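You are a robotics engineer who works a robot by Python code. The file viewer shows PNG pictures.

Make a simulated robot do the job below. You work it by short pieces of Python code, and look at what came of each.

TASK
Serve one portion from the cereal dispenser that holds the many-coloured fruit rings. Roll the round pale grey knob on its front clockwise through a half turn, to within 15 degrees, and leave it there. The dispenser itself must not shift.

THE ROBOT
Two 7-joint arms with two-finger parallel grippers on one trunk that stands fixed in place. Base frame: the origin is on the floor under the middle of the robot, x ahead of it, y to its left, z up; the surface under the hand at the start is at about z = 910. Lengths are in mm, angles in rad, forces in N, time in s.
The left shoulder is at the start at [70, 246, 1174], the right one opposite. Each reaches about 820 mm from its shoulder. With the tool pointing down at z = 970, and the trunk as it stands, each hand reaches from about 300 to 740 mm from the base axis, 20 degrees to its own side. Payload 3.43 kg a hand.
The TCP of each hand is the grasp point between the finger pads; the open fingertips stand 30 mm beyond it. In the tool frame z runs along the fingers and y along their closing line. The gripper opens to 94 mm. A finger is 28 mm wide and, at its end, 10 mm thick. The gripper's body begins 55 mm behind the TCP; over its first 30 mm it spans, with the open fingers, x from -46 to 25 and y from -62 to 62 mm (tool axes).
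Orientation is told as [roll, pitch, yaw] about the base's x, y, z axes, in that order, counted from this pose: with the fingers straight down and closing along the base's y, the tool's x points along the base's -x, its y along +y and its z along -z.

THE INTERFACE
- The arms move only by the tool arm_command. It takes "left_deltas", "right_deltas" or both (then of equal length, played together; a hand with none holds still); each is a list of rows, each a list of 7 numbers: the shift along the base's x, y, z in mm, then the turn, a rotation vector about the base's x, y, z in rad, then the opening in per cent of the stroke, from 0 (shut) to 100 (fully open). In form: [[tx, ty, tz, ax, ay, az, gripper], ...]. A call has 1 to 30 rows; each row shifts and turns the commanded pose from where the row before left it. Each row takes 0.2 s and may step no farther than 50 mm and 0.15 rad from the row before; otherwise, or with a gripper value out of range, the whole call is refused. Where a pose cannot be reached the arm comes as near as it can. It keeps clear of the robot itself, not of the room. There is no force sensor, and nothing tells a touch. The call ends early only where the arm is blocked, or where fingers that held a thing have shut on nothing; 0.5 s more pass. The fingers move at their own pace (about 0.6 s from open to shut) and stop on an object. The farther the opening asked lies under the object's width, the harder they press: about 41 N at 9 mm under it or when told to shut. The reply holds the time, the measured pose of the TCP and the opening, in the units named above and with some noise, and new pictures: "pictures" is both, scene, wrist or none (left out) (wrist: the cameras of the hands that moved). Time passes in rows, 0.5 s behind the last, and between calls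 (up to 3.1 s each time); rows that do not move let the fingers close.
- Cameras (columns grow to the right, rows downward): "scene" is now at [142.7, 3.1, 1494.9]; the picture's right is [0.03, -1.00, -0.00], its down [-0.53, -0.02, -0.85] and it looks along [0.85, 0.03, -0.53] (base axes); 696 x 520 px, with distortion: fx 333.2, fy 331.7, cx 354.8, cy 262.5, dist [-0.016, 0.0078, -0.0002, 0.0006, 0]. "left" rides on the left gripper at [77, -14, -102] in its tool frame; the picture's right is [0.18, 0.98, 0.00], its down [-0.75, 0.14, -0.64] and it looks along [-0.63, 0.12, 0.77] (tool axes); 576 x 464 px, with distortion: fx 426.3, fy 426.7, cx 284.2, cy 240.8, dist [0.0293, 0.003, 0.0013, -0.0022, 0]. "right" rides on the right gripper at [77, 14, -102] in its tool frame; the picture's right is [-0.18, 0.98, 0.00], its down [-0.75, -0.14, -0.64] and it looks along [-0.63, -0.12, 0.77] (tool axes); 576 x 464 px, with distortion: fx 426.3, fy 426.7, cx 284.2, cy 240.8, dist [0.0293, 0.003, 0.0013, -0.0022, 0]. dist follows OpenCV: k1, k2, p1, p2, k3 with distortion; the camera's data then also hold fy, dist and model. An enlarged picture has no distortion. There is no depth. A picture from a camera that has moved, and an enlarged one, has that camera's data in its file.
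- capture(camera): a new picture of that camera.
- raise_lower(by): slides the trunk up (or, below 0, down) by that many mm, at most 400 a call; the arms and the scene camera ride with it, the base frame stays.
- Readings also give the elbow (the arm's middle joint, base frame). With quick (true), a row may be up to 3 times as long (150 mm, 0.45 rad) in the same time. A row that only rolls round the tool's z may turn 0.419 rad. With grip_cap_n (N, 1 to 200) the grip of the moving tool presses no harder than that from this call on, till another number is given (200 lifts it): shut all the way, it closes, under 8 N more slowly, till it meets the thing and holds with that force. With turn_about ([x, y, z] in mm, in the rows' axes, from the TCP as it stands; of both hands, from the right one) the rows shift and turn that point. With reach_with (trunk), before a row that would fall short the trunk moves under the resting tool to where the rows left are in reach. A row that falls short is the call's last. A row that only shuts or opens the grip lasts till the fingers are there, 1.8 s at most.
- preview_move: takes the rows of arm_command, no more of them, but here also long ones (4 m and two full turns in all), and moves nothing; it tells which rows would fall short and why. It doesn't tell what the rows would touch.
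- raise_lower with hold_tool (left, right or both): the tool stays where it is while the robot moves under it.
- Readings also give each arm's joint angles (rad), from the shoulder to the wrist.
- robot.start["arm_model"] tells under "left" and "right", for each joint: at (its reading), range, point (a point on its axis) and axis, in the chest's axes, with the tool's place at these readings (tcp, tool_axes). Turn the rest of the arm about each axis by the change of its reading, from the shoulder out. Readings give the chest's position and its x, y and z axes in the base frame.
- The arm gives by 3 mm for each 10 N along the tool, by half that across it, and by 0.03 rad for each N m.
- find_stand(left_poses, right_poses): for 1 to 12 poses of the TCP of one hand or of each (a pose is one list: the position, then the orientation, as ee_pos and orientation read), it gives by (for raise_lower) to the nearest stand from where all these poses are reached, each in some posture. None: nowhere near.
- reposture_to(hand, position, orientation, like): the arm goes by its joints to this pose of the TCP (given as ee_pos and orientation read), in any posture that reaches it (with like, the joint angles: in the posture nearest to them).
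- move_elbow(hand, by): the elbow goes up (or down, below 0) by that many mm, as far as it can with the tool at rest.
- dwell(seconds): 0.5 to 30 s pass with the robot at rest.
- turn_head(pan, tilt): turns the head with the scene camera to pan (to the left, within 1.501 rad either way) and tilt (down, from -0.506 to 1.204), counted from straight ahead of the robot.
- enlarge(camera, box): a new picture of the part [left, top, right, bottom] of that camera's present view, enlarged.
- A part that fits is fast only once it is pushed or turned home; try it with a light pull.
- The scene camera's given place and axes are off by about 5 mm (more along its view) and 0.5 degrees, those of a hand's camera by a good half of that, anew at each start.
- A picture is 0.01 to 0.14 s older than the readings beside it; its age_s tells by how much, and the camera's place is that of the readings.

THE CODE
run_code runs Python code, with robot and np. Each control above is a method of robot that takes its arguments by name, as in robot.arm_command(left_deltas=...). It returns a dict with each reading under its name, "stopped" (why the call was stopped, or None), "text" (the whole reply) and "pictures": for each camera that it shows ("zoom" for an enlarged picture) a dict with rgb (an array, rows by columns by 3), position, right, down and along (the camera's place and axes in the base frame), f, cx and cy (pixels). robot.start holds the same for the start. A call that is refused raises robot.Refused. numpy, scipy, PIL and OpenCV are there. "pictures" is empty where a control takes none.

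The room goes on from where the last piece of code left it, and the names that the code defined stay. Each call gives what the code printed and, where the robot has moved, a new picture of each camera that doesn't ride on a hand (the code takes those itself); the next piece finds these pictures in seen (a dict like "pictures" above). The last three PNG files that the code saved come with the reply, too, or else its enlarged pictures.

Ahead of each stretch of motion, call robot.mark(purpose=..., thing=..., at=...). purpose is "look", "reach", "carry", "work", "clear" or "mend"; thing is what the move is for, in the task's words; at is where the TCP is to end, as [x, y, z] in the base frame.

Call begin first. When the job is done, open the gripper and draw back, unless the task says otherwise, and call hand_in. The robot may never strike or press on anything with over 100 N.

Request:
begin()

```text
The code runs in /workdir/runs/start0.
time_s: 0.0
left_ee_pos: [416.4, 80.3, 1239.0]
left_orientation: [0.001, 0.0, 0.0]
left_finger_gap: 93.9
left_joint angles: [2.96, 0.171, 0.635, 1.684, 0.269, -1.696, 1.169]
left_elbow: [145.9, 275.2, 1452.7]
right_ee_pos: [508.1, -295.5, 1196.7]
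right_orientation: [0.0, 0.0, 0.0]
right_finger_gap: 94.3
right_joint angles: [2.515, 0.822, 0.888, 1.546, 1.459, 2.061, 2.985]
right_elbow: [211.1, -445.4, 1336.1]
trunk travel left (down, up): [-754.0, 86.0]
chest position: [-0.3, -1.2, 1174.4]
chest axes: [[1.0, -0.0002, -0.0001], [0.0002, 1.0, 0.0001], [0.0001, -0.0001, 1.0]]
head pan, tilt: [0.035, 0.559]
at 0 s; pictures: scene
```

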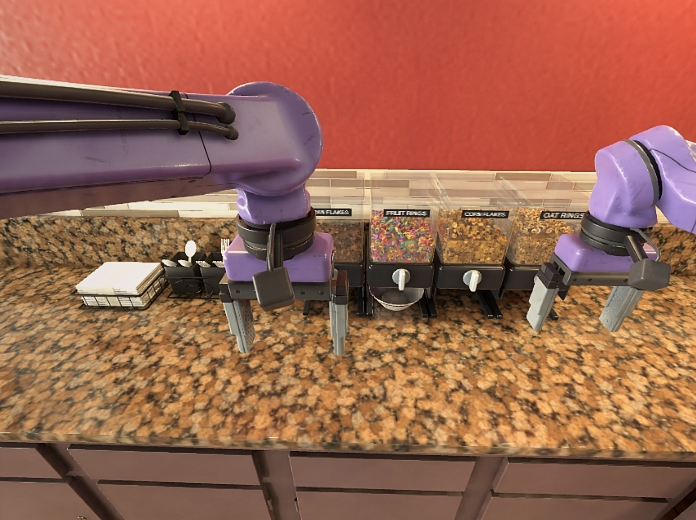

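```python
print(robot.start.keys())
from PIL import Image
import json
for k,v in robot.start.items():
    if k not in('pictures','text'): print(k, v)
for k,v in robot.start['pictures'].items():
    print(k,{a:b for a,b in v.items() if a!='rgb'})
z1=robot.enlarge(camera='scene',box=[340,190,480,330])
z2=robot.enlarge(camera='scene',box=[370,250,440,320])
for z in (z1,z2):
    print(z['text'])
    print({a:(b if a!='rgb' else b.shape) for a,b in z['pictures']['zoom'].items()})
Image.fromarray(z1['pictures']['zoom']['rgb']).save('z1.png')
Image.fromarray(z2['pictures']['zoom']['rgb']).save('z2.png')
```

```text
dict_keys(['stopped', 'text', 'time_s', 'left_ee_pos', 'left_orientation', 'left_finger_gap', 'left_joint angles', 'left_elbow', 'right_ee_pos', 'right_orientation', 'right_finger_gap', 'right_joint angles', 'right_elbow', 'trunk travel left (down, up)', 'chest position', 'chest axes', 'head pan, tilt', 'pictures', 'arm_model'])
stopped None
time_s 0.0
left_ee_pos [416.4, 80.3, 1239.0]
left_orientation [0.001, 0.0, 0.0]
left_finger_gap 93.9
left_joint angles [2.96, 0.171, 0.635, 1.684, 0.269, -1.696, 1.169]
left_elbow [145.9, 275.2, 1452.7]
right_ee_pos [508.1, -295.5, 1196.7]
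right_orientation [0.0, 0.0, 0.0]
right_finger_gap 94.3
right_joint angles [2.515, 0.822, 0.888, 1.546, 1.459, 2.061, 2.985]
right_elbow [211.1, -445.4, 1336.1]
trunk travel left (down, up) [-754.0, 86.0]
chest position [-0.3, -1.2, 1174.4]
chest axes [[1.0, -0.0002, -0.0001], [0.0002, 1.0, 0.0001], [0.0001, -0.0001, 1.0]]
head pan, tilt [0.035, 0.559]
arm_model {'left': {'at': [2.96008, 0.17122, 0.63478, 1.68459, 0.26861, -1.69681, 1.16867], 'range': [[-1.15192, 2.96706], [-0.40143, 2.56563], [-2.56563, 2.56563], [0.03491, 2.51327], [-2.86234, 2.86234], [-2.86234, 2.86234], [-3.00197, 3.00197]], 'point': [[69.9, 177.2, 0.1], [69.9, 246.4, 0.1], [85.3, 261.2, 84.2], [145.4, 278.4, 279.3], [237.3, 217.3, 291.1], [415.8, 80.8, 255.7], [415.8, 80.8, 200.7]], 'axis': [[0.0, -1.0, 0.0001], [-0.9836, 0.0, 0.1804], [-0.1778, -0.1705, -0.9692], [0.5585, 0.7934, -0.242], [-0.7848, 0.5999, 0.1556], [-0.7971, -0.3387, 0.5], [-0.0003, 0.0002, 1.0]], 'slides': [False, False, False, False, False, False, False], 'tcp': [415.9, 80.8, 65.7], 'tool_axes': [[-1.0, 0.0001, -0.0003], [0.0001, 1.0, -0.0002], [0.0003, -0.0002, -1.0]]}, 'right': {'at': [2.51502, 0.82222, 0.88785, 1.54654, 1.45944, 2.06141, 2.98486], 'range': [[-1.15192, 2.96706], [-0.40143, 2.56563], [-2.56563, 2.56563], [0.03491, 2.51327], [-2.86234, 2.86234], [-2.86234, 2.86234], [-3.00197, 3.00197]], 'point': [[69.9, -176.9, 0.1], [69.9, -246.2, 0.1], [104.5, -309.8, 48.0], [210.4, -442.6, 162.4], [313.1, -410.1, 189.8], [507.3, -294.1, 213.4], [507.3, -294.1, 158.4]], 'axis': [[0.0, -1.0, 0.0001], [0.8101, -0.0001, -0.5863], [0.3991, -0.7326, 0.5514], [-0.3574, 0.4296, 0.8293], [0.8538, 0.5101, 0.1037], [0.1357, 0.8551, -0.5004], [0.0009, -0.0004, -1.0]], 'slides': [False, False, False, False, False, False, False], 'tcp': [507.4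, -294.2, 23.4], 'tool_axes': [[-1.0, 0.0002, -0.0009], [0.0002, 1.0, -0.0004], [0.0009, -0.0004, -1.0]]}}
scene {'position': array([ 142.7,    3.1, 1494.9]), 'right': array([ 3.480e-02, -9.994e-01, -1.000e-04]), 'down': array([-0.5297, -0.0184, -0.848 ]), 'along': array([ 0.8474,  0.0296, -0.5301]), 'f': 333.2, 'cx': 354.8, 'cy': 262.5, 'fy': 331.7, 'dist': array([-0.016 ,  0.0078, -0.0002,  0.0006,  0.    ]), 'model': 'radial', 'age_s': 0.043}
right {'position': array([ 428.9, -279.1, 1298.1]), 'right': array([0.1835, 0.983 , 0.001 ]), 'down': array([ 0.7539, -0.1414,  0.6416]), 'along': array([ 0.6309, -0.1169, -0.7671]), 'f': 426.3, 'cx': 284.2, 'cy': 240.8, 'fy': 426.7, 'dist': array([ 0.0293,  0.003 ,  0.0013, -0.0022,  0.    ]), 'model': 'radial', 'age_s': 0.033}
left {'position': array([ 338.2,   65. , 1340.2]), 'right': array([-0.1838,  0.983 , -0.0021]), 'down': array([0.7537, 0.1423, 0.6417]), 'along': array([ 0.631 ,  0.1164, -0.7671]), 'f': 426.3, 'cx': 284.2, 'cy': 240.8, 'fy': 426.7, 'dist': array([ 0.0293,  0.003 ,  0.0013, -0.0022,  0.    ]), 'model': 'radial', 'age_s': 0.052}
3.67 times; it has an f, cx and cy of its own
{'position': array([ 142.7,    3.1, 1494.9]), 'right': array([ 3.480e-02, -9.994e-01, -1.000e-04]), 'down': array([-0.5297, -0.0184, -0.848 ]), 'along': array([ 0.8474,  0.0296, -0.5301]), 'f': 1222.8, 'cx': 144.9, 'cy': 267.8, 'age_s': 0.043, 'rgb': (517, 696, 3)}
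7.35 times; it has an f, cx and cy of its own
{'position': array([ 142.7,    3.1, 1494.9]), 'right': array([ 3.480e-02, -9.994e-01, -1.000e-04]), 'down': array([-0.5297, -0.0184, -0.848 ]), 'along': array([ 0.8474,  0.0296, -0.5301]), 'f': 2449.8, 'cx': -21.6, 'cy': 91.9, 'age_s': 0.043, 'rgb': (517, 696, 3)}
at 0 s; pictures: z1.png, z2.png
```

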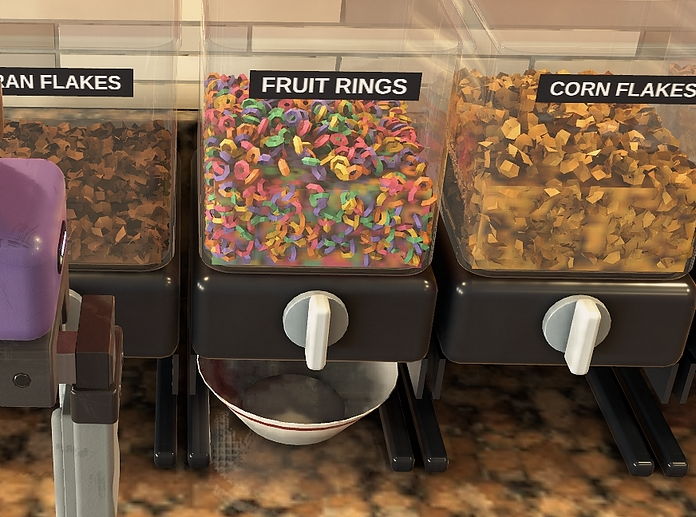

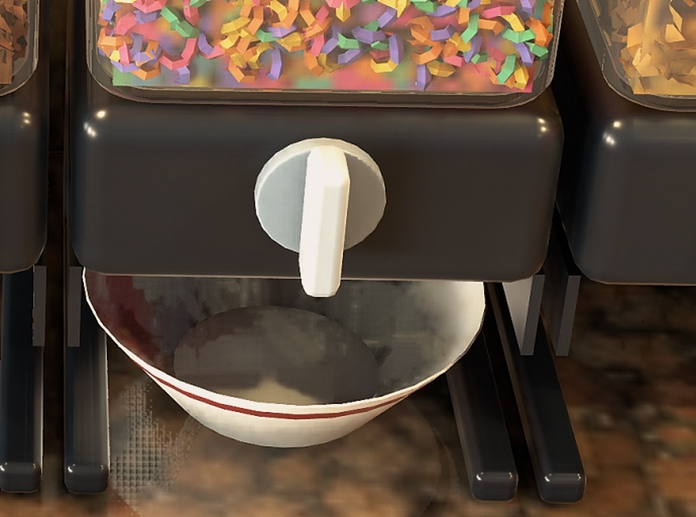

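```python
cl=robot.capture(camera='left');cr=robot.capture(camera='right')
for n,c in (('left',cl),('right',cr)):
    print({a:(b if a!='rgb' else b.shape) for a,b in c['pictures'][n].items()})
    Image.fromarray(c['pictures'][n]['rgb']).save(n+'.png')
```

```text
{'position': array([ 338.2,   65. , 1340.2]), 'right': array([-0.1838,  0.983 , -0.0021]), 'down': array([0.7537, 0.1423, 0.6417]), 'along': array([ 0.631 ,  0.1164, -0.7671]), 'f': 426.3, 'cx': 284.2, 'cy': 240.8, 'fy': 426.7, 'dist': array([ 0.0293,  0.003 ,  0.0013, -0.0022,  0.    ]), 'model': 'radial', 'age_s': 0.052, 'rgb': (464, 576, 3)}
{'position': array([ 428.9, -279.1, 1298.1]), 'right': array([0.1835, 0.983 , 0.001 ]), 'down': array([ 0.7539, -0.1414,  0.6416]), 'along': array([ 0.6309, -0.1169, -0.7671]), 'f': 426.3, 'cx': 284.2, 'cy': 240.8, 'fy': 426.7, 'dist': array([ 0.0293,  0.003 ,  0.0013, -0.0022,  0.    ]), 'model': 'radial', 'age_s': 0.033, 'rgb': (464, 576, 3)}
at 0 s; pictures: left.png, right.png
```

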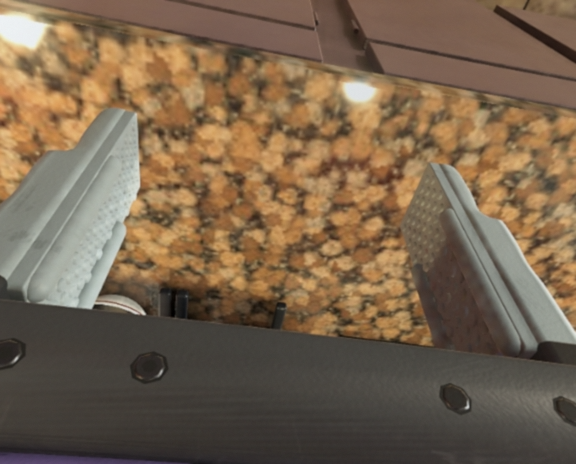

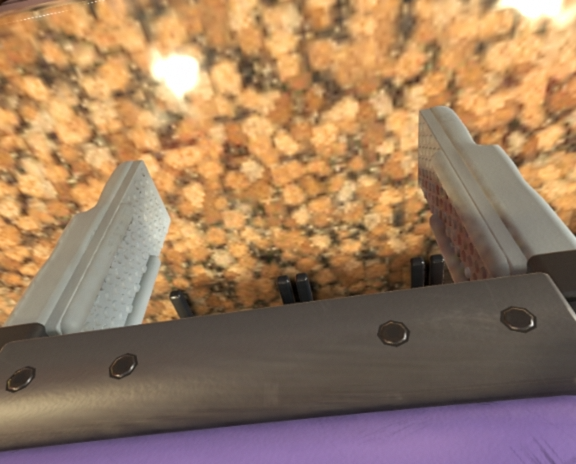

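```python
import cv2
def ray(c,u,v):
    if 'dist' in c:
        K=np.array([[c['f'],0,c['cx']],[0,c.get('fy',c['f']),c['cy']],[0,0,1]])
        x,y=cv2.undistortPoints(np.array([[[u,v]]],float),K,np.array(c['dist']))[0,0]
    else:
        x=(u-c['cx'])/c['f'];y=(v-c['cy'])/c.get('fy',c['f'])
    d=np.array(c['along'])+x*np.array(c['right'])+y*np.array(c['down'])
    return np.array(c['position'],float),d/np.linalg.norm(d)
def hit(c,u,v,ax,val):
    p,d=ray(c,u,v);return p+d*(val-p[ax])/d[ax]
def tri(rs):
    A=sum(np.eye(3)-np.outer(d,d) for p,d in rs);b=sum((np.eye(3)-np.outer(d,d))@p for p,d in rs)
    X=np.linalg.solve(A,b);return X,[np.linalg.norm(np.cross(X-p,d)) for p,d in rs]
def proj(c,X):
    v=np.array(X)-c['position'];z=v@c['along']
    return c['cx']+c['f']*(v@c['right'])/z, c['cy']+c.get('fy',c['f'])*(v@c['down'])/z
np.set_printoptions(precision=3,suppress=True)
Z1=z1['pictures']['zoom'];Z2=z2['pictures']['zoom'];L0=cl['pictures']['left'];R0=cr['pictures']['right']
for uv in [(20,491),(87,493),(495,501),(562,502)]: print('foot',hit(Z2,*uv,2,910))
for uv in [(641,475),(675,476)]: print('foot',hit(Z1,*uv,2,910))
for uv in [(166,289),(182,291),(281,303)]: print('footL',hit(L0,*uv,2,910))
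for uv in [(178,291),(284,276),(302,274),(418,258),(436,255)]: print('footR',hit(R0,*uv,2,910))
for x in (680,700,720,740,760,780):
    print(x,hit(Z2,320,198,0,x),hit(Z2,255,198,0,x),hit(Z2,386,198,0,x),hit(Z2,72,200,0,x),hit(Z2,553,200,0,x))
S=robot.start['pictures']['scene']
for uv in [(50,441),(350,447),(650,457)]: print('edge',hit(S,*uv,2,910))
z3=robot.enlarge(camera='scene',box=[440,250,560,330]);Z3=z3['pictures']['zoom']
z4=robot.enlarge(camera='left',box=[80,260,220,340]);Z4=z4['pictures']['zoom']
z5=robot.enlarge(camera='right',box=[260,220,460,330]);Z5=z5['pictures']['zoom']
```

```text
foot [809.391  11.53  910.   ]
foot [809.152 -12.39  910.   ]
foot [ 809.929 -157.307  910.   ]
foot [ 810.222 -181.018  910.   ]
foot [ 812.606 -325.865  910.   ]
foot [ 812.378 -349.634  910.   ]
footL [813.013 -21.022 910.   ]
footL [813.048   1.766 910.   ]
footL [812.108 147.886 910.   ]
footR [ 806.617 -490.644  910.   ]
footR [ 805.467 -349.202  910.   ]
footR [ 806.2   -326.098  910.   ]
footR [ 805.283 -181.87   910.   ]
footR [ 804.247 -160.448  910.   ]
680 [ 680.     -68.526 1127.651] [ 680.     -51.407 1127.244] [ 680.     -85.87  1128.064] [ 680.      -3.017 1125.447] [ 680.    -129.659 1128.468]
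700 [ 700.     -71.192 1113.981] [ 700.     -53.436 1113.558] [ 700.     -89.181 1114.41 ] [ 700.      -3.245 1111.695] [ 700.    -134.6   1114.828]
720 [ 720.     -73.858 1100.311] [ 720.     -55.465 1099.873] [ 720.     -92.493 1100.755] [ 720.      -3.472 1097.943] [ 720.    -139.542 1101.189]
740 [ 740.     -76.524 1086.641] [ 740.     -57.493 1086.188] [ 740.     -95.805 1087.1  ] [ 740.      -3.7   1084.191] [ 740.    -144.484 1087.549]
760 [ 760.     -79.191 1072.971] [ 760.     -59.522 1072.503] [ 760.     -99.117 1073.445] [ 760.      -3.928 1070.439] [ 760.    -149.425 1073.909]
780 [ 780.     -81.857 1059.301] [ 780.     -61.551 1058.817] [ 780.    -102.428 1059.791] [ 780.      -4.155 1056.686] [ 780.    -154.367 1060.269]
edge [453.99  559.855 910.   ]
edge [463.652  22.89  910.   ]
edge [ 463.397 -491.742  910.   ]
at 0 s; pictures: 006_zoom.png, 007_zoom.png, 008_zoom.png
```

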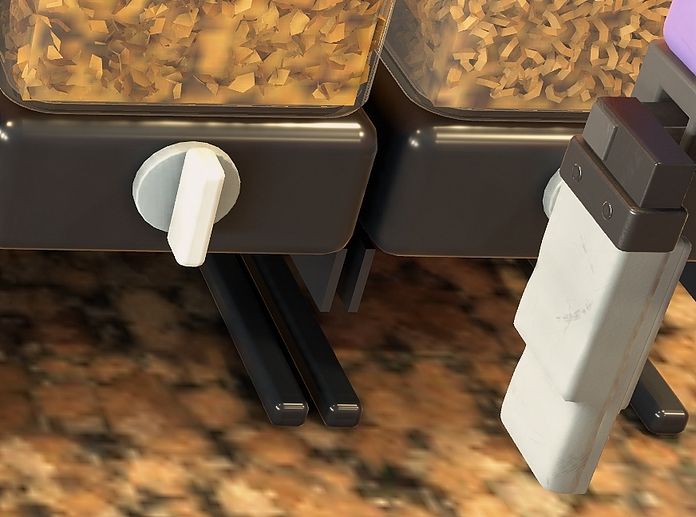

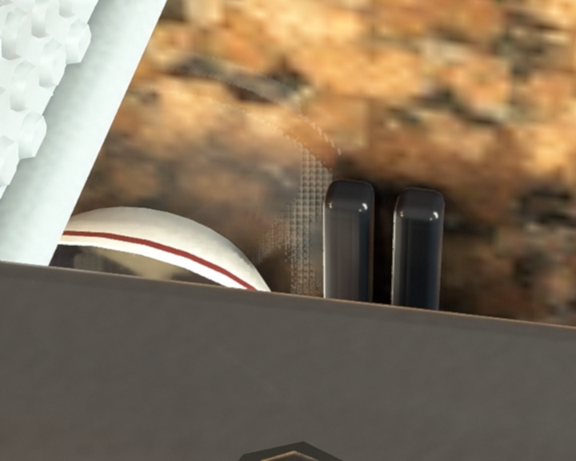

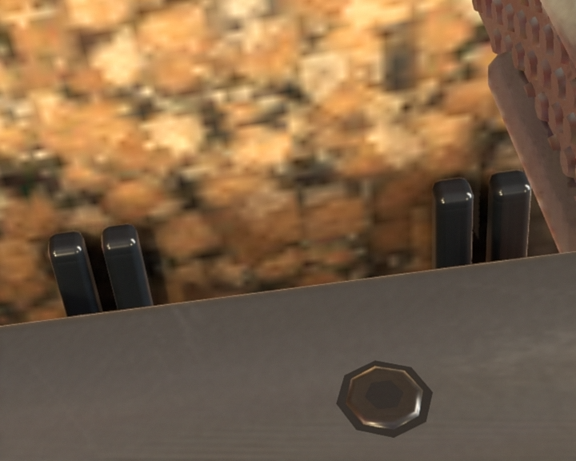

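```python
for x in (790,800,810,820):
    a=hit(Z2,320,200,0,x);b=hit(Z3,187.5,191,0,x)
    print(x,a,b,a[1]-b[1])
for hand in ('right','left'):
    p=np.array(robot.start[hand+'_ee_pos'])
    d=np.array([700,-85,1045])-p
    rows=[[*d,0,-np.pi/2,0,50],[67,0,0,0,0,0,50],[0,0,0,np.pi/2,0,0,50],[0,0,0,np.pi/2,0,0,50],[-80,0,0,0,0,0,50]]
    r=robot.preview_move(**{hand+'_deltas':[list(map(float,q)) for q in rows]})
    print(hand,r['text'],{k:v for k,v in r.items() if k not in('text','pictures')})
z6=robot.enlarge(camera='scene',box=[200,210,380,370]);Z6=z6['pictures']['zoom']
z7=robot.enlarge(camera='scene',box=[510,190,695,345]);Z7=z7['pictures']['zoom']
```

```text
790 [ 790.     -83.247 1051.694] [ 790.    -248.834 1051.859] 165.58709985008312
800 [ 800.     -84.58  1044.847] [ 800.    -252.726 1045.015] 168.1452197303563
810 [ 810.     -85.914 1038.   ] [ 810.    -256.618 1038.17 ] 170.70333961062948
820 [ 820.     -87.248 1031.153] [ 820.    -260.51  1031.326] 173.26145949090267
right right hand would fall short: row 1, 2, 3, 4 (row 1: joint 3, 7 at its end (1 is at the shoulder); short by 173.0 mm and 0.855 rad; another posture of the arm reaches the last pose; with reach_with the robot looks for a place from which the rows are in reach) {'stopped': None, 'right hand would fall short': 'row 1, 2, 3, 4 (row 1: joint 3, 7 at its end (1 is at the shoulder); short by 173.0 mm and 0.855 rad; another posture of the arm reaches the last pose; with reach_with the robot looks for a place from which the rows are in reach)'}
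left every row is in reach {'stopped': None, 'every row is in reach': ''}
at 0 s; pictures: scene, 011_zoom.png, 012_zoom.png
```

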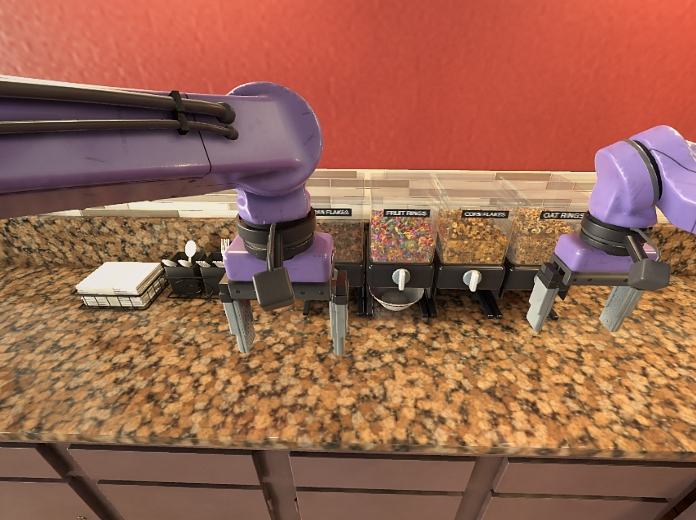

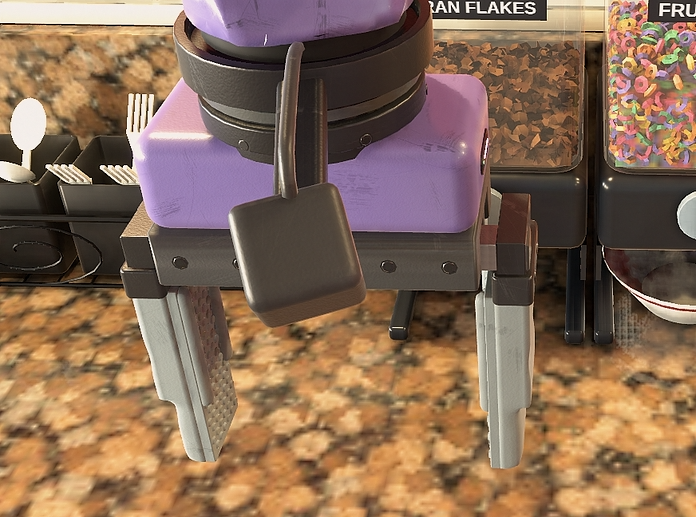

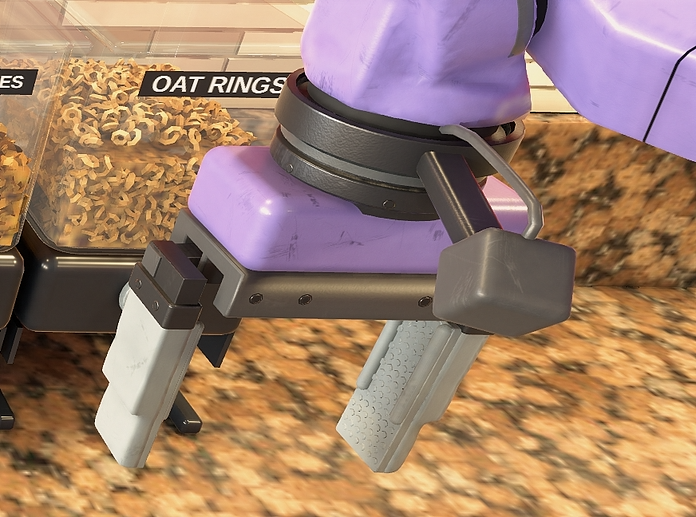

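```python
from scipy.spatial.transform import Rotation as Rot
def ease(n,ramp=3):
    w=np.array([min(1,(i+1)/(ramp+1),(n-i)/(ramp+1)) for i in range(n)]);return w/w.sum()
p0=np.array(robot.start['left_ee_pos']);tgt=np.array([700,-85,1045.])
w=ease(15);d=tgt-p0;cs=np.cumsum(w)
rows=[[*map(float,d*a),0.,float(-np.pi/2*a),0.,float(100-50*c)] for a,c in zip(w,cs)]
print(robot.preview_move(left_deltas=rows)['text'])
robot.mark(purpose='reach',thing='pale grey knob of the fruit rings dispenser',at=[768,-85,1044])
r=robot.arm_command(left_deltas=rows,pictures='both')
print(r['text'])
L1=r['pictures']['left'];print({a:b for a,b in L1.items() if a!='rgb'})
Image.fromarray(L1['rgb']).save('l1.png')
```

```text
every row is in reach
time_s: 4.1
left_ee_pos: [699.1, -85.2, 1044.9]
left_orientation: [-0.51, -1.568, 0.512]
left_finger_gap: 47.1
left_joint angles: [1.824, -0.288, 0.723, 1.086, -2.346, -1.316, 2.632]
left_elbow: [338.3, 146.4, 1220.2]
right_ee_pos: [508.1, -295.7, 1196.6]
right_orientation: [0.0, 0.0, 0.0]
right_finger_gap: 94.3
right_joint angles: [2.513, 0.824, 0.888, 1.548, 1.459, 2.059, 2.986]
right_elbow: [211.1, -445.4, 1336.1]
left joints allow a turn about the tool's z of: [0.698, -0.698]
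trunk travel left (down, up): [-754.0, 86.0]
chest position: [-0.6, -1.3, 1174.9]
chest axes: [[1.0, 0.0, 0.0001], [0.0, 1.0, 0.0001], [-0.0001, -0.0001, 1.0]]
head pan, tilt: [0.035, 0.559]
{'position': array([ 596.7, -100. ,  967.4]), 'right': array([ 0.001,  0.983, -0.185]), 'down': array([-0.639,  0.143,  0.755]), 'along': array([0.769, 0.117, 0.629]), 'f': 426.3, 'cx': 284.2, 'cy': 240.8, 'fy': 426.7, 'dist': array([ 0.029,  0.003,  0.001, -0.002,  0.   ]), 'model': 'radial', 'age_s': 0.028}
at 4 s; pictures: scene, l1.png
```

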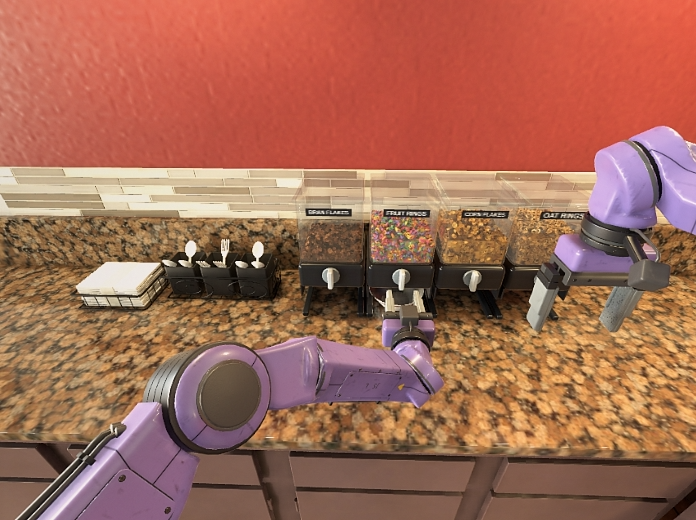

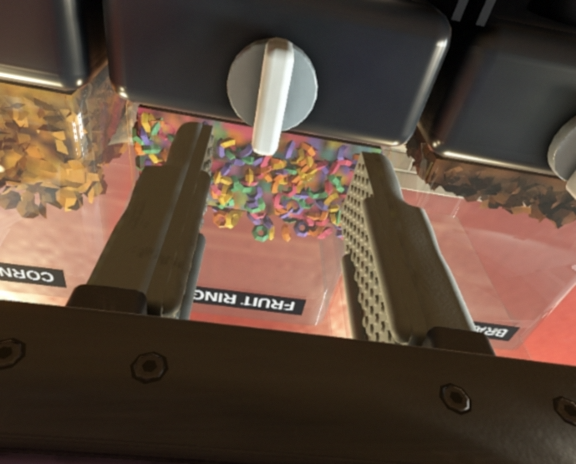

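```python
a=robot.enlarge(camera='left',box=[195,25,355,165]);A=a['pictures']['zoom']
b=robot.enlarge(camera='scene',box=[365,258,445,318]);B=b['pictures']['zoom']
Image.fromarray(A['rgb']).save('a.png');Image.fromarray(B['rgb']).save('b.png')
for c in (A,B): print({k:v for k,v in c.items() if k!='rgb'})
```

```text
{'position': array([ 596.7, -100. ,  967.4]), 'right': array([ 0.001,  0.983, -0.185]), 'down': array([-0.639,  0.143,  0.755]), 'along': array([0.769, 0.117, 0.629]), 'f': 1415.1, 'cx': 317.9, 'cy': 711.4, 'age_s': 0.028}
{'position': array([ 142.4,    3. , 1495.5]), 'right': array([ 0.035, -0.999, -0.   ]), 'down': array([-0.53 , -0.018, -0.848]), 'along': array([ 0.848,  0.03 , -0.53 ]), 'f': 2854.2, 'cx': -82.6, 'cy': 38.7, 'age_s': 0.052}
at 4 s; pictures: a.png, b.png
```

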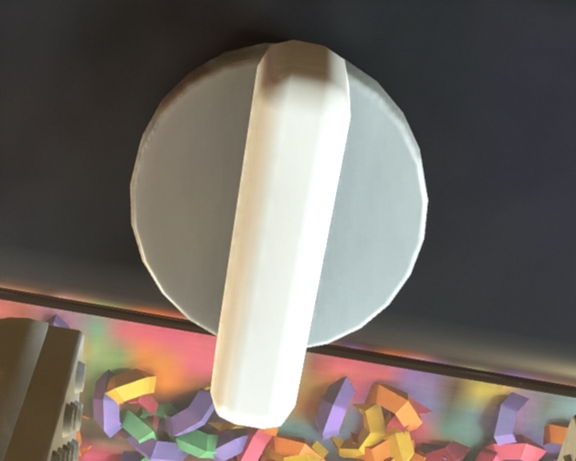

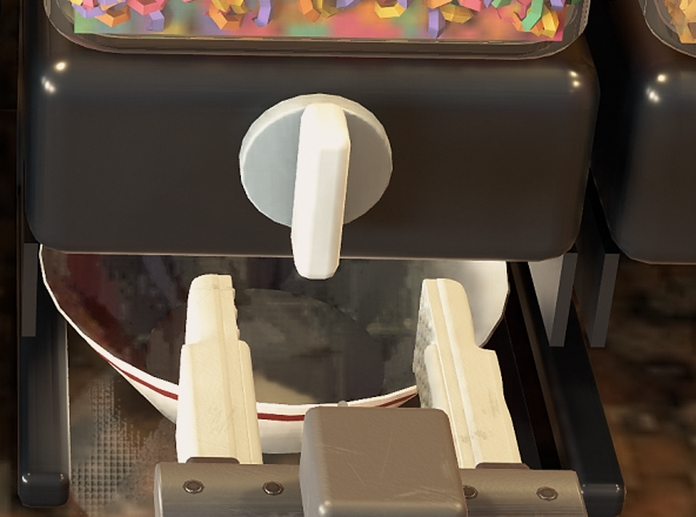

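```python
from scipy.optimize import least_squares
from PIL import ImageDraw
pa=[(131,205),(134,235),(146,268),(165,298),(190,321),(215,335),(310,348),(345,338),(378,315),(403,283),(420,245),(428,205)]
pb=[(240,168),(246,192),(262,212),(288,226),(345,224),(370,209),(386,187),(391,165),(260,125),(285,109),(350,110),(375,128)]
def res(q):
    o=[]
    for c,ps in ((A,pa),(B,pb)):
        for uv in ps:
            P=hit(c,*uv,0,q[0]);o.append(np.hypot(P[1]-q[1],P[2]-q[2])-q[3])
    return o
s=least_squares(res,[800,-85,1045,21]);print(s.x,np.std(s.fun))
for x in (795,798,801,804,807):
    for c,ps,n in ((A,pa,'wrist'),(B,pb,'scene')):
        P=np.array([hit(c,*uv,0,x) for uv in ps])
        t=least_squares(lambda q:np.hypot(P[:,1]-q[0],P[:,2]-q[1])-q[2],[-85,1045,21]);print(x,n,t.x,np.std(t.fun).round(2))
# fin front face ends
print('fin top',tri([ray(A,252,418),ray(B,324,150)]))
print('fin bottom',tri([ray(A,302,108),ray(B,316,274)]))
# finger tips: check of camera calibration
for uv in [(192,277),(232,277),(424,281),(461,281)]: print('tipB',hit(B,*uv,0,729.1))
for uv in [(182,123),(210,124),(357,152),(383,153)]: print('tipL',hit(L1,*uv,0,729.1))
q=s.x
for c,n in ((A,'a'),(B,'b')):
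    im=Image.fromarray(c['rgb']);dr=ImageDraw.Draw(im)
    dr.line([proj(c,[q[0],q[1]+q[3]*np.cos(t),q[2]+q[3]*np.sin(t)]) for t in np.linspace(0,2*np.pi,60)],fill='red')
    for D,col in ((0,'green'),(24,'blue')):
        dr.line([proj(c,[q[0]-D,q[1]+6*i,q[2]+20*j]) for i,j in ((1,1),(1,-1),(-1,-1),(-1,1),(1,1))],fill=col)
    im.save(n+'o.png')
```

```text
[ 802.534  -88.598 1043.502   21.452] 2.645618651646908
795 wrist [ -92.065 1040.875   20.835] 0.13
795 scene [ -83.937 1047.944   20.867] 0.31
798 wrist [ -91.945 1041.987   21.15 ] 0.14
798 scene [ -84.336 1045.887   20.963] 0.31
801 wrist [ -91.825 1043.099   21.466] 0.14
801 scene [ -84.736 1043.829   21.059] 0.31
804 wrist [ -91.705 1044.21    21.781] 0.14
804 scene [ -85.136 1041.772   21.154] 0.31
807 wrist [ -91.585 1045.322   22.096] 0.14
807 scene [ -85.535 1039.715   21.25 ] 0.31
fin top (array([ 779.949,  -87.653, 1064.494]), [np.float64(3.8523539442002743), np.float64(3.852353944200268)])
fin bottom (array([ 781.978,  -88.463, 1021.708]), [np.float64(3.5008250748273295), np.float64(3.5008250748273366)])
tipB [ 729.1    -46.377 1058.58 ]
tipB [ 729.1    -56.527 1058.845]
tipB [ 729.1   -105.198 1058.848]
tipB [ 729.1   -114.53  1059.092]
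tipL [ 729.1   -121.897 1032.594]
tipL [ 729.1   -112.897 1031.208]
tipL [ 729.1    -62.489 1031.988]
tipL [ 729.1    -53.58  1030.704]
at 4 s; pictures: ao.png, bo.png
```

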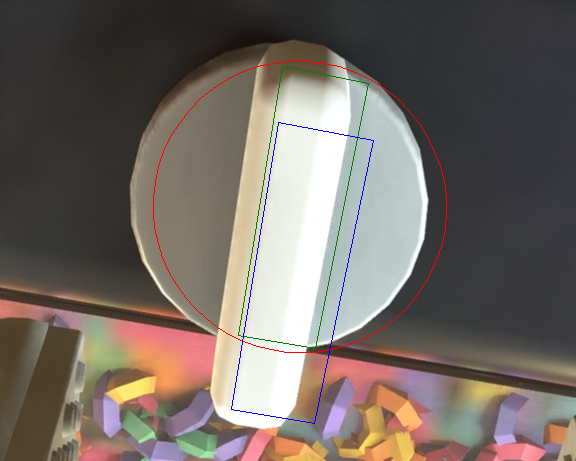

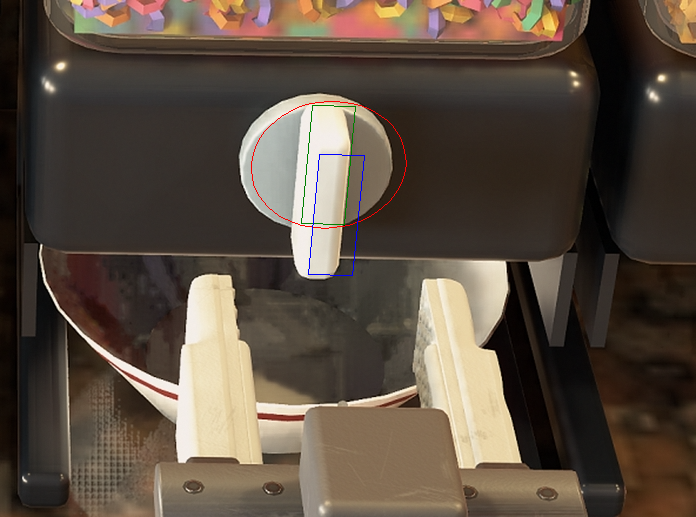

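```python
def toolR(o):
    return Rot.from_euler('xyz',o).as_matrix()@np.diag([-1,1,-1.])
print(toolR(r['left_orientation']))
p=np.array(r['left_ee_pos']);tgt=np.array([767.5,-89.3,1043.4]);d=tgt-p
w=ease(6,2);cs=np.cumsum(w)
rows=[[*map(float,d*a),0.,0.,float(0.004*a),float(50-24*c)] for a,c in zip(w,cs)]
robot.mark(purpose='reach',thing='pale grey knob of the fruit rings dispenser',at=[767.5,-89.3,1043.4])
r=robot.arm_command(left_deltas=rows,pictures='both')
print(r['text']);print(toolR(r['left_orientation']))
L2=r['pictures']['left']
a=robot.enlarge(camera='left',box=[190,60,380,260]);A2=a['pictures']['zoom']
b=robot.enlarge(camera='scene',box=[365,258,445,318]);B2=b['pictures']['zoom']
Image.fromarray(L2['rgb']).save('l2.png');Image.fromarray(A2['rgb']).save('a.png');Image.fromarray(B2['rgb']).save('b.png')
```

```text
[[-0.002 -0.002  1.   ]
 [-0.001  1.     0.002]
 [-1.    -0.001 -0.002]]
time_s: 5.9
left_ee_pos: [767.3, -88.9, 1042.8]
left_orientation: [-0.726, -1.569, 0.732]
left_finger_gap: 25.7
left_joint angles: [1.511, -0.408, 0.808, 0.433, -2.56, -0.941, 2.297]
left_elbow: [325.2, 109.8, 1138.7]
right_ee_pos: [508.3, -295.5, 1196.6]
right_orientation: [0.0, 0.0, 0.0]
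right_finger_gap: 94.3
right_joint angles: [2.515, 0.822, 0.888, 1.546, 1.459, 2.061, 2.985]
right_elbow: [211.1, -445.4, 1336.1]
left joints allow a turn about the tool's z of: [5.236, -0.698]
trunk travel left (down, up): [-754.0, 86.0]
chest position: [-0.2, -1.1, 1174.0]
chest axes: [[1.0, 0.0, -0.0002], [0.0, 1.0, 0.0], [0.0002, 0.0, 1.0]]
head pan, tilt: [0.035, 0.559]
[[-0.001 -0.006  1.   ]
 [-0.001  1.     0.006]
 [-1.    -0.001 -0.001]]
at 6 s; pictures: scene, l2.png, a.png, b.png
```

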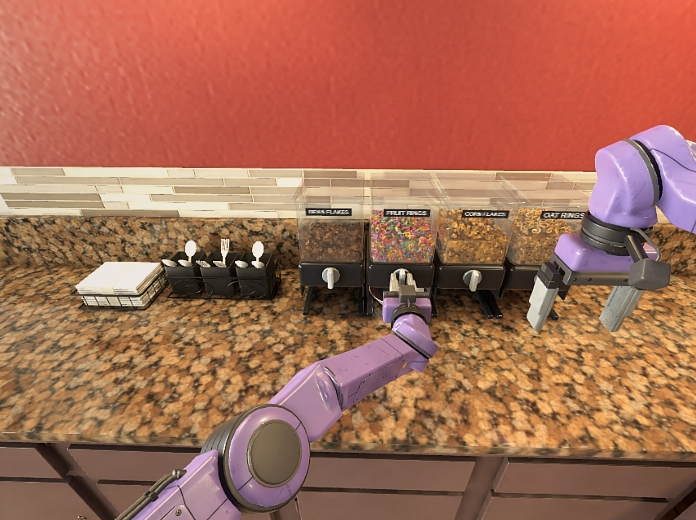

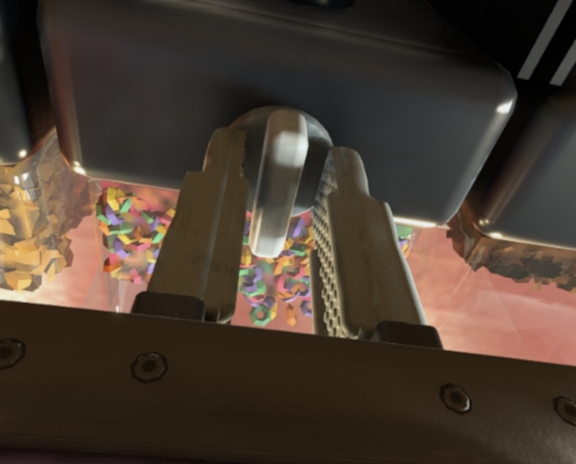

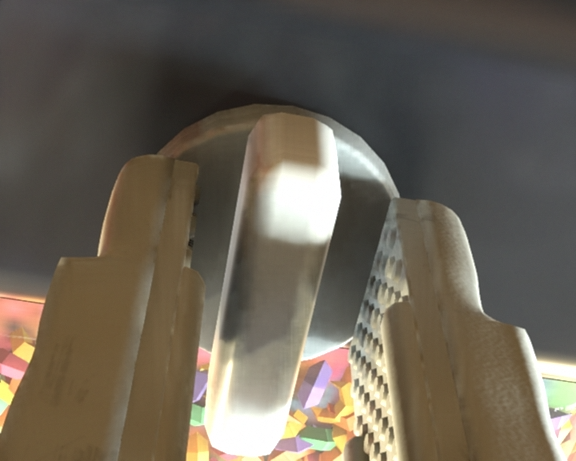

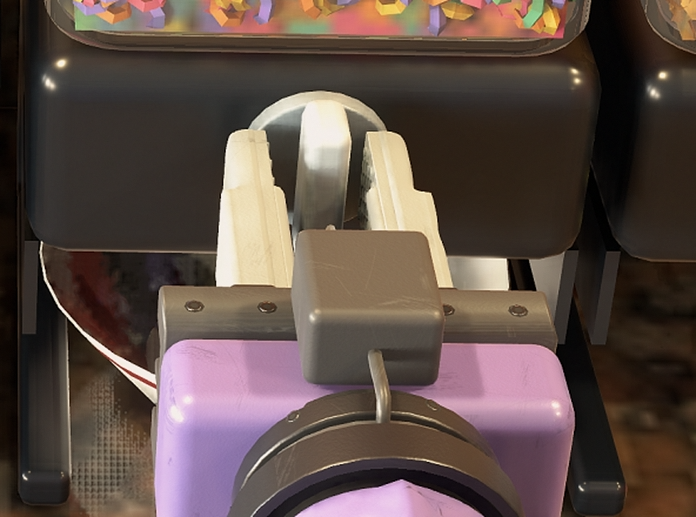

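```python
print('fin top wrist-wrist',tri([ray(A,252,428),ray(A2,241,456)]))
for uv in [(198,164),(392,198),(128,158),(445,204)]: print('tipA2',hit(A2,*uv,0,797.3))
for uv in [(265,131),(367,132),(232,131),(399,133)]: print('tipB2',hit(B2,*uv,0,797.3))
# disc front-face points in the close wrist view
pa2=[(199,346),(210,353),(305,360),(330,351),(352,338),(180,152),(215,130),(345,142),(375,170)]
for x in (798,801.5,805):
    P=np.array([hit(A2,*uv,0,x) for uv in pa2])
    t=least_squares(lambda q:np.hypot(P[:,1]-q[0],P[:,2]-q[1])-q[2],[-85,1045,21]);print(x,t.x,np.std(t.fun).round(2))
for uv in [(240,180),(206,410),(341,200),(289,420)]: print('fin edge',hit(A2,*uv,0,783))
for uv in [(300,150),(350,150)]: print('fin edge B',hit(B2,*uv,0,783))
for c,n,yc,zc in ((A2,'a',-91.8,1043.3),(B2,'b',-84.8,1043.5)):
    im=Image.fromarray(c['rgb']);dr=ImageDraw.Draw(im)
    dr.line([proj(c,[801.5,yc+21.3*np.cos(t),zc+21.3*np.sin(t)]) for t in np.linspace(0,2*np.pi,60)],fill='red')
    im.save(n+'o.png')
ax=toolR(r['left_orientation'])[:,2]
w=ease(16,2);turn=[[0.,0.,0.,*map(float,ax*np.pi*a),0.] for a in w]
print(np.pi*w, robot.preview_move(left_deltas=turn)['text'])
```

```text
fin top wrist-wrist (array([ 776.133,  -91.832, 1064.747]), [np.float64(0.45262643203085423), np.float64(0.45262643203086317)])
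tipA2 [ 797.3   -104.829 1029.387]
tipA2 [ 797.3    -76.17  1029.453]
tipA2 [ 797.3   -114.744 1030.316]
tipA2 [ 797.3    -68.241 1028.955]
tipB2 [ 797.3    -69.335 1057.252]
tipB2 [ 797.3    -97.222 1057.576]
tipB2 [ 797.3    -60.303 1057.04 ]
tipB2 [ 797.3   -105.977 1057.452]
798 [ -92.323 1042.433   21.023] 0.18
801.5 [ -91.993 1044.469   21.579] 0.19
805 [ -91.662 1046.506   22.136] 0.19
fin edge [ 783.     -99.214 1023.64 ]
fin edge [ 783.     -98.301 1062.585]
fin edge [ 783.     -85.775 1024.009]
fin edge [ 783.     -85.358 1062.223]
fin edge B [ 783.     -77.544 1060.866]
fin edge B [ 783.     -90.955 1061.185]
[0.075 0.15  0.224 0.224 0.224 0.224 0.224 0.224 0.224 0.224 0.224 0.224
 0.224 0.224 0.15  0.075] every row is in reach
at 6 s; pictures: scene, ao.png, bo.png
```

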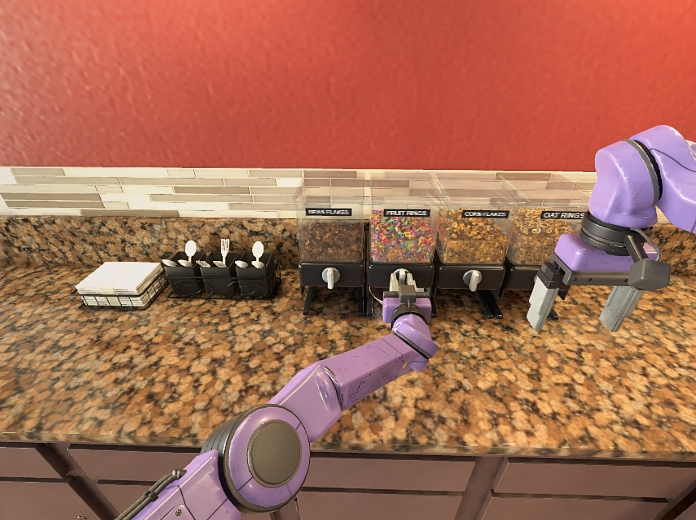

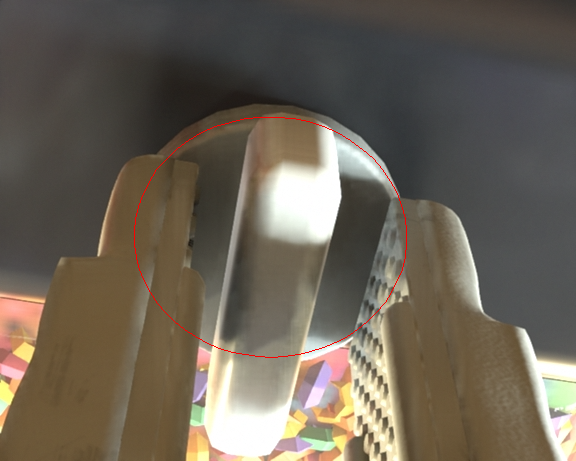

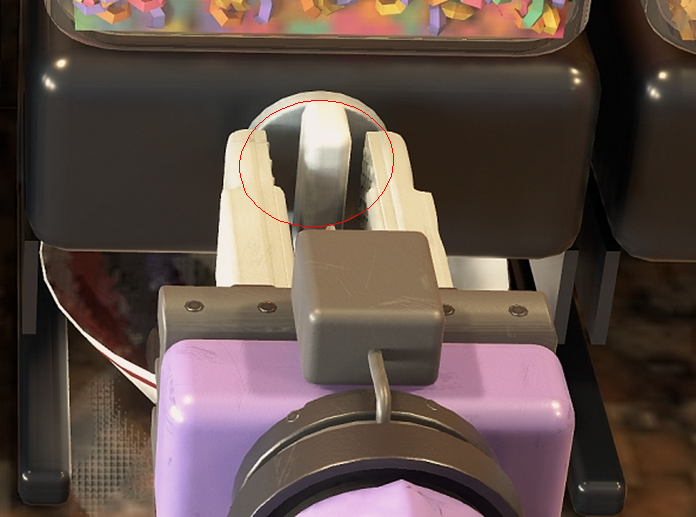

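```python
robot.mark(purpose='reach',thing='pale grey knob of the fruit rings dispenser',at=[767.3,-90.0,1043.3])
r=robot.arm_command(left_deltas=[[0,-1.1,0.5,0,0,0,18],[0,0,0,0,0,0,0]],pictures='wrist')
print(r['text']);print(toolR(r['left_orientation']))
L3=r['pictures']['left']
B3=robot.enlarge(camera='scene',box=[365,258,445,318])['pictures']['zoom']
Image.fromarray(L3['rgb']).save('l3.png');Image.fromarray(B3['rgb']).save('b.png')
```

```text
time_s: 6.7
left_ee_pos: [768.5, -89.1, 1043.1]
left_orientation: [-0.439, -1.568, 0.438]
left_finger_gap: 11.8
left_joint angles: [1.504, -0.417, 0.803, 0.412, -2.56, -0.927, 2.29]
left_elbow: [325.5, 107.7, 1133.9]
right_ee_pos: [507.9, -295.3, 1196.8]
right_orientation: [0.0, 0.0, 0.0]
right_finger_gap: 94.3
right_joint angles: [2.515, 0.822, 0.888, 1.545, 1.459, 2.063, 2.985]
right_elbow: [211.1, -445.4, 1336.1]
left joints allow a turn about the tool's z of: [5.236, -0.698]
trunk travel left (down, up): [-754.0, 86.0]
chest position: [-0.7, -1.0, 1174.0]
chest axes: [[1.0, 0.0002, 0.0002], [-0.0002, 1.0, -0.0001], [-0.0002, 0.0001, 1.0]]
head pan, tilt: [0.035, 0.559]
[[-0.003  0.001  1.   ]
 [-0.001  1.    -0.001]
 [-1.    -0.001 -0.003]]
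at 7 s; pictures: scene, l3.png, b.png
```

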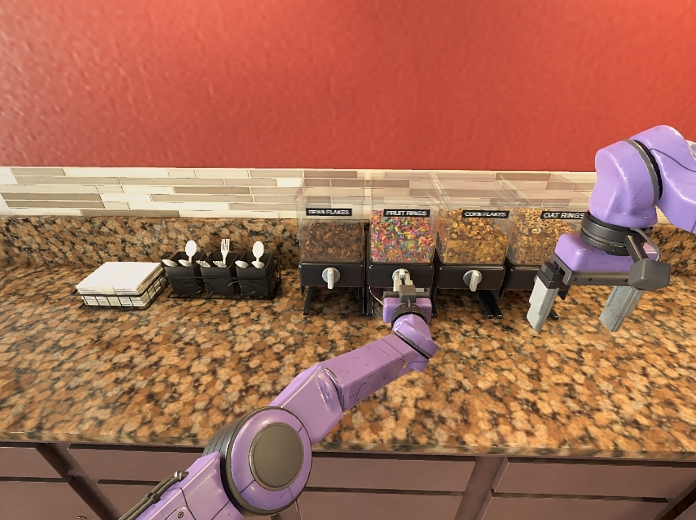

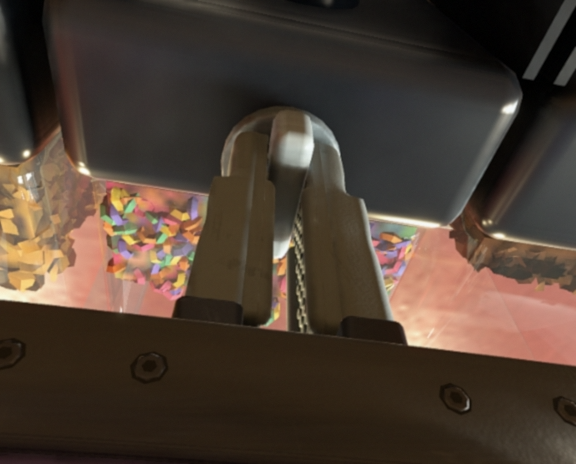

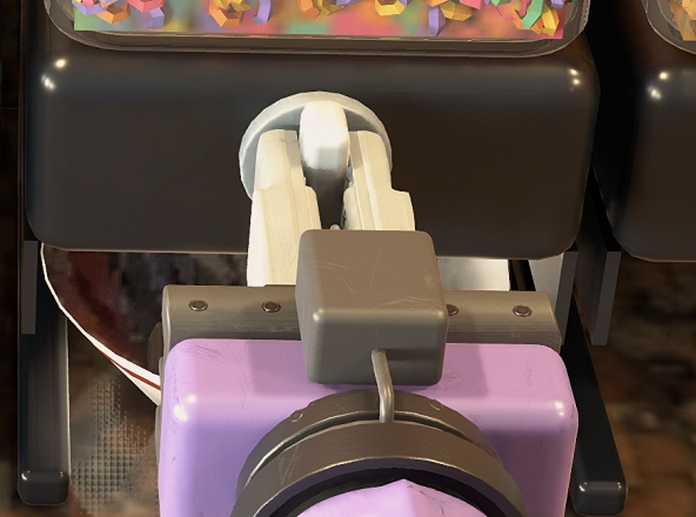

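```python
Rg=toolR(r['left_orientation'])
ax=np.array([1,0.004,0.]);ax/=np.linalg.norm(ax)
w=ease(24,2);turn=[[0.,0.,0.,*map(float,ax*(np.pi+0.01)*a),0.] for a in w]
print(max(w)*np.pi,robot.preview_move(left_deltas=turn)['text'])
robot.mark(purpose='work',thing='pale grey knob of the fruit rings dispenser',at=[768,-89.5,1043.2])
r=robot.arm_command(left_deltas=turn,pictures='wrist')
print(r['stopped'],r['text']);Re=toolR(r['left_orientation']);print(Re,np.degrees(Rot.from_matrix(Re@Rg.T).as_rotvec()))
L4=r['pictures']['left']
B4=robot.enlarge(camera='scene',box=[340,190,480,330])['pictures']['zoom']
Image.fromarray(L4['rgb']).save('l4.png');Image.fromarray(B4['rgb']).save('b.png')
```

```text
0.14279966607226333 every row is in reach
None time_s: 11.9
left_ee_pos: [768.6, -89.2, 1043.3]
left_orientation: [-2.556, 1.568, 0.586]
left_finger_gap: 11.8
left_joint angles: [1.508, -0.421, 0.775, 0.415, -2.545, -0.927, -0.84]
left_elbow: [323.2, 109.3, 1140.1]
right_ee_pos: [508.0, -295.3, 1196.7]
right_orientation: [0.0, 0.0, 0.0]
right_finger_gap: 94.3
right_joint angles: [2.515, 0.822, 0.888, 1.546, 1.459, 2.061, 2.986]
right_elbow: [211.1, -445.4, 1336.1]
left joints allow a turn about the tool's z of: [2.094, -3.84]
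trunk travel left (down, up): [-754.0, 86.0]
chest position: [-0.5, -1.1, 1174.5]
chest axes: [[1.0, 0.0, 0.0], [0.0, 1.0, 0.0], [0.0, 0.0, 1.0]]
head pan, tilt: [0.035, 0.559]
[[-0.002  0.     1.   ]
 [-0.002 -1.     0.   ]
 [ 1.    -0.002  0.002]] [-179.843    0.053    0.018]
at 12 s; pictures: scene, l4.png, b.png
```

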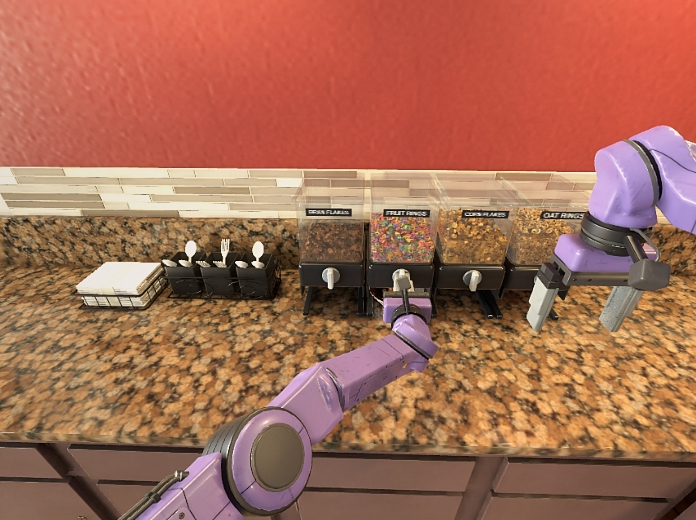

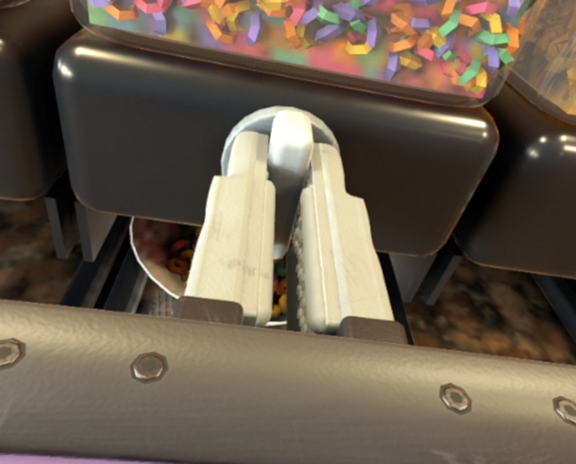

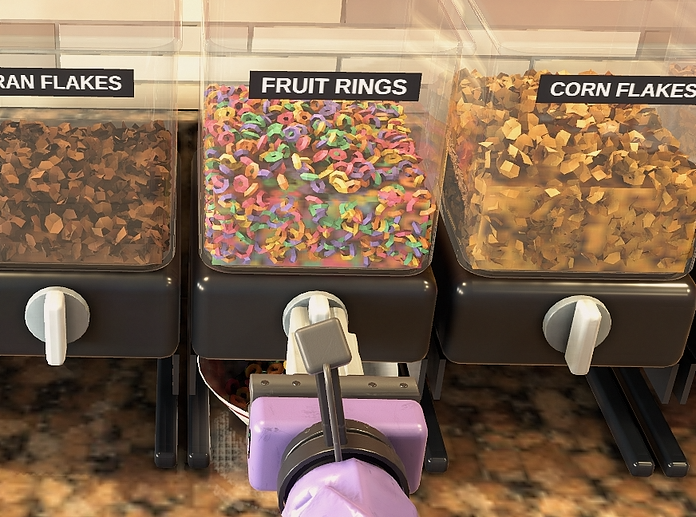

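```python
w=ease(7,2);cs=np.cumsum(w)
rows=[[0,0,0,0,0,0,40]]+[[float(-120*a),0,0,0,0,0,float(40+60*c)] for a,c in zip(w,np.minimum(cs,1))]
print(robot.preview_move(left_deltas=rows)['text'])
robot.mark(purpose='clear',thing='pale grey knob of the fruit rings dispenser',at=[648,-89.5,1043.3])
r=robot.arm_command(left_deltas=rows,pictures='wrist')
print(r['stopped'],r['text'])
L5=r['pictures']['left']
B5=robot.enlarge(camera='scene',box=[340,190,480,330])['pictures']['zoom']
B6=robot.enlarge(camera='scene',box=[370,250,440,320])['pictures']['zoom']
Image.fromarray(L5['rgb']).save('l5.png');Image.fromarray(B5['rgb']).save('b5.png');Image.fromarray(B6['rgb']).save('b6.png')
g=lambda c,b:cv2.cvtColor(c['rgb'][b[1]:b[3],b[0]:b[2]],cv2.COLOR_RGB2GRAY).astype(np.float32)
for n,b in (('label',(250,70,422,100)),('front',(190,272,440,372)),('neighbour',(440,280,690,380))):
    print(n,cv2.phaseCorrelate(g(Z1,b),g(B5,b)))
```

```text
every row is in reach
None time_s: 14.7
left_ee_pos: [647.4, -92.3, 1044.1]
left_orientation: [-1.498, 1.558, 1.646]
left_finger_gap: 93.8
left_joint angles: [1.716, -0.119, 1.009, 1.316, -2.47, -1.607, -0.581]
left_elbow: [352.3, 188.7, 1199.0]
right_ee_pos: [508.1, -295.7, 1196.6]
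right_orientation: [0.0, 0.0, 0.0]
right_finger_gap: 94.3
right_joint angles: [2.515, 0.822, 0.888, 1.546, 1.459, 2.061, 2.986]
right_elbow: [211.1, -445.4, 1336.1]
left joints allow a turn about the tool's z of: [1.92, -3.84]
trunk travel left (down, up): [-754.0, 86.0]
chest position: [-0.4, -1.5, 1174.6]
chest axes: [[1.0, 0.0, -0.0001], [0.0, 1.0, 0.0004], [0.0001, -0.0004, 1.0]]
head pan, tilt: [0.035, 0.559]
label ((-0.9414445370892537, 0.4022033430221139), 1.0492265545880353)
front ((-0.8053008911249719, 0.13447604465122254), 0.8629871667480469)
neighbour ((-0.06550680340997417, 0.1694335895332415), 0.9496365023803711)
at 15 s; pictures: scene, l5.png, b5.png, b6.png
```

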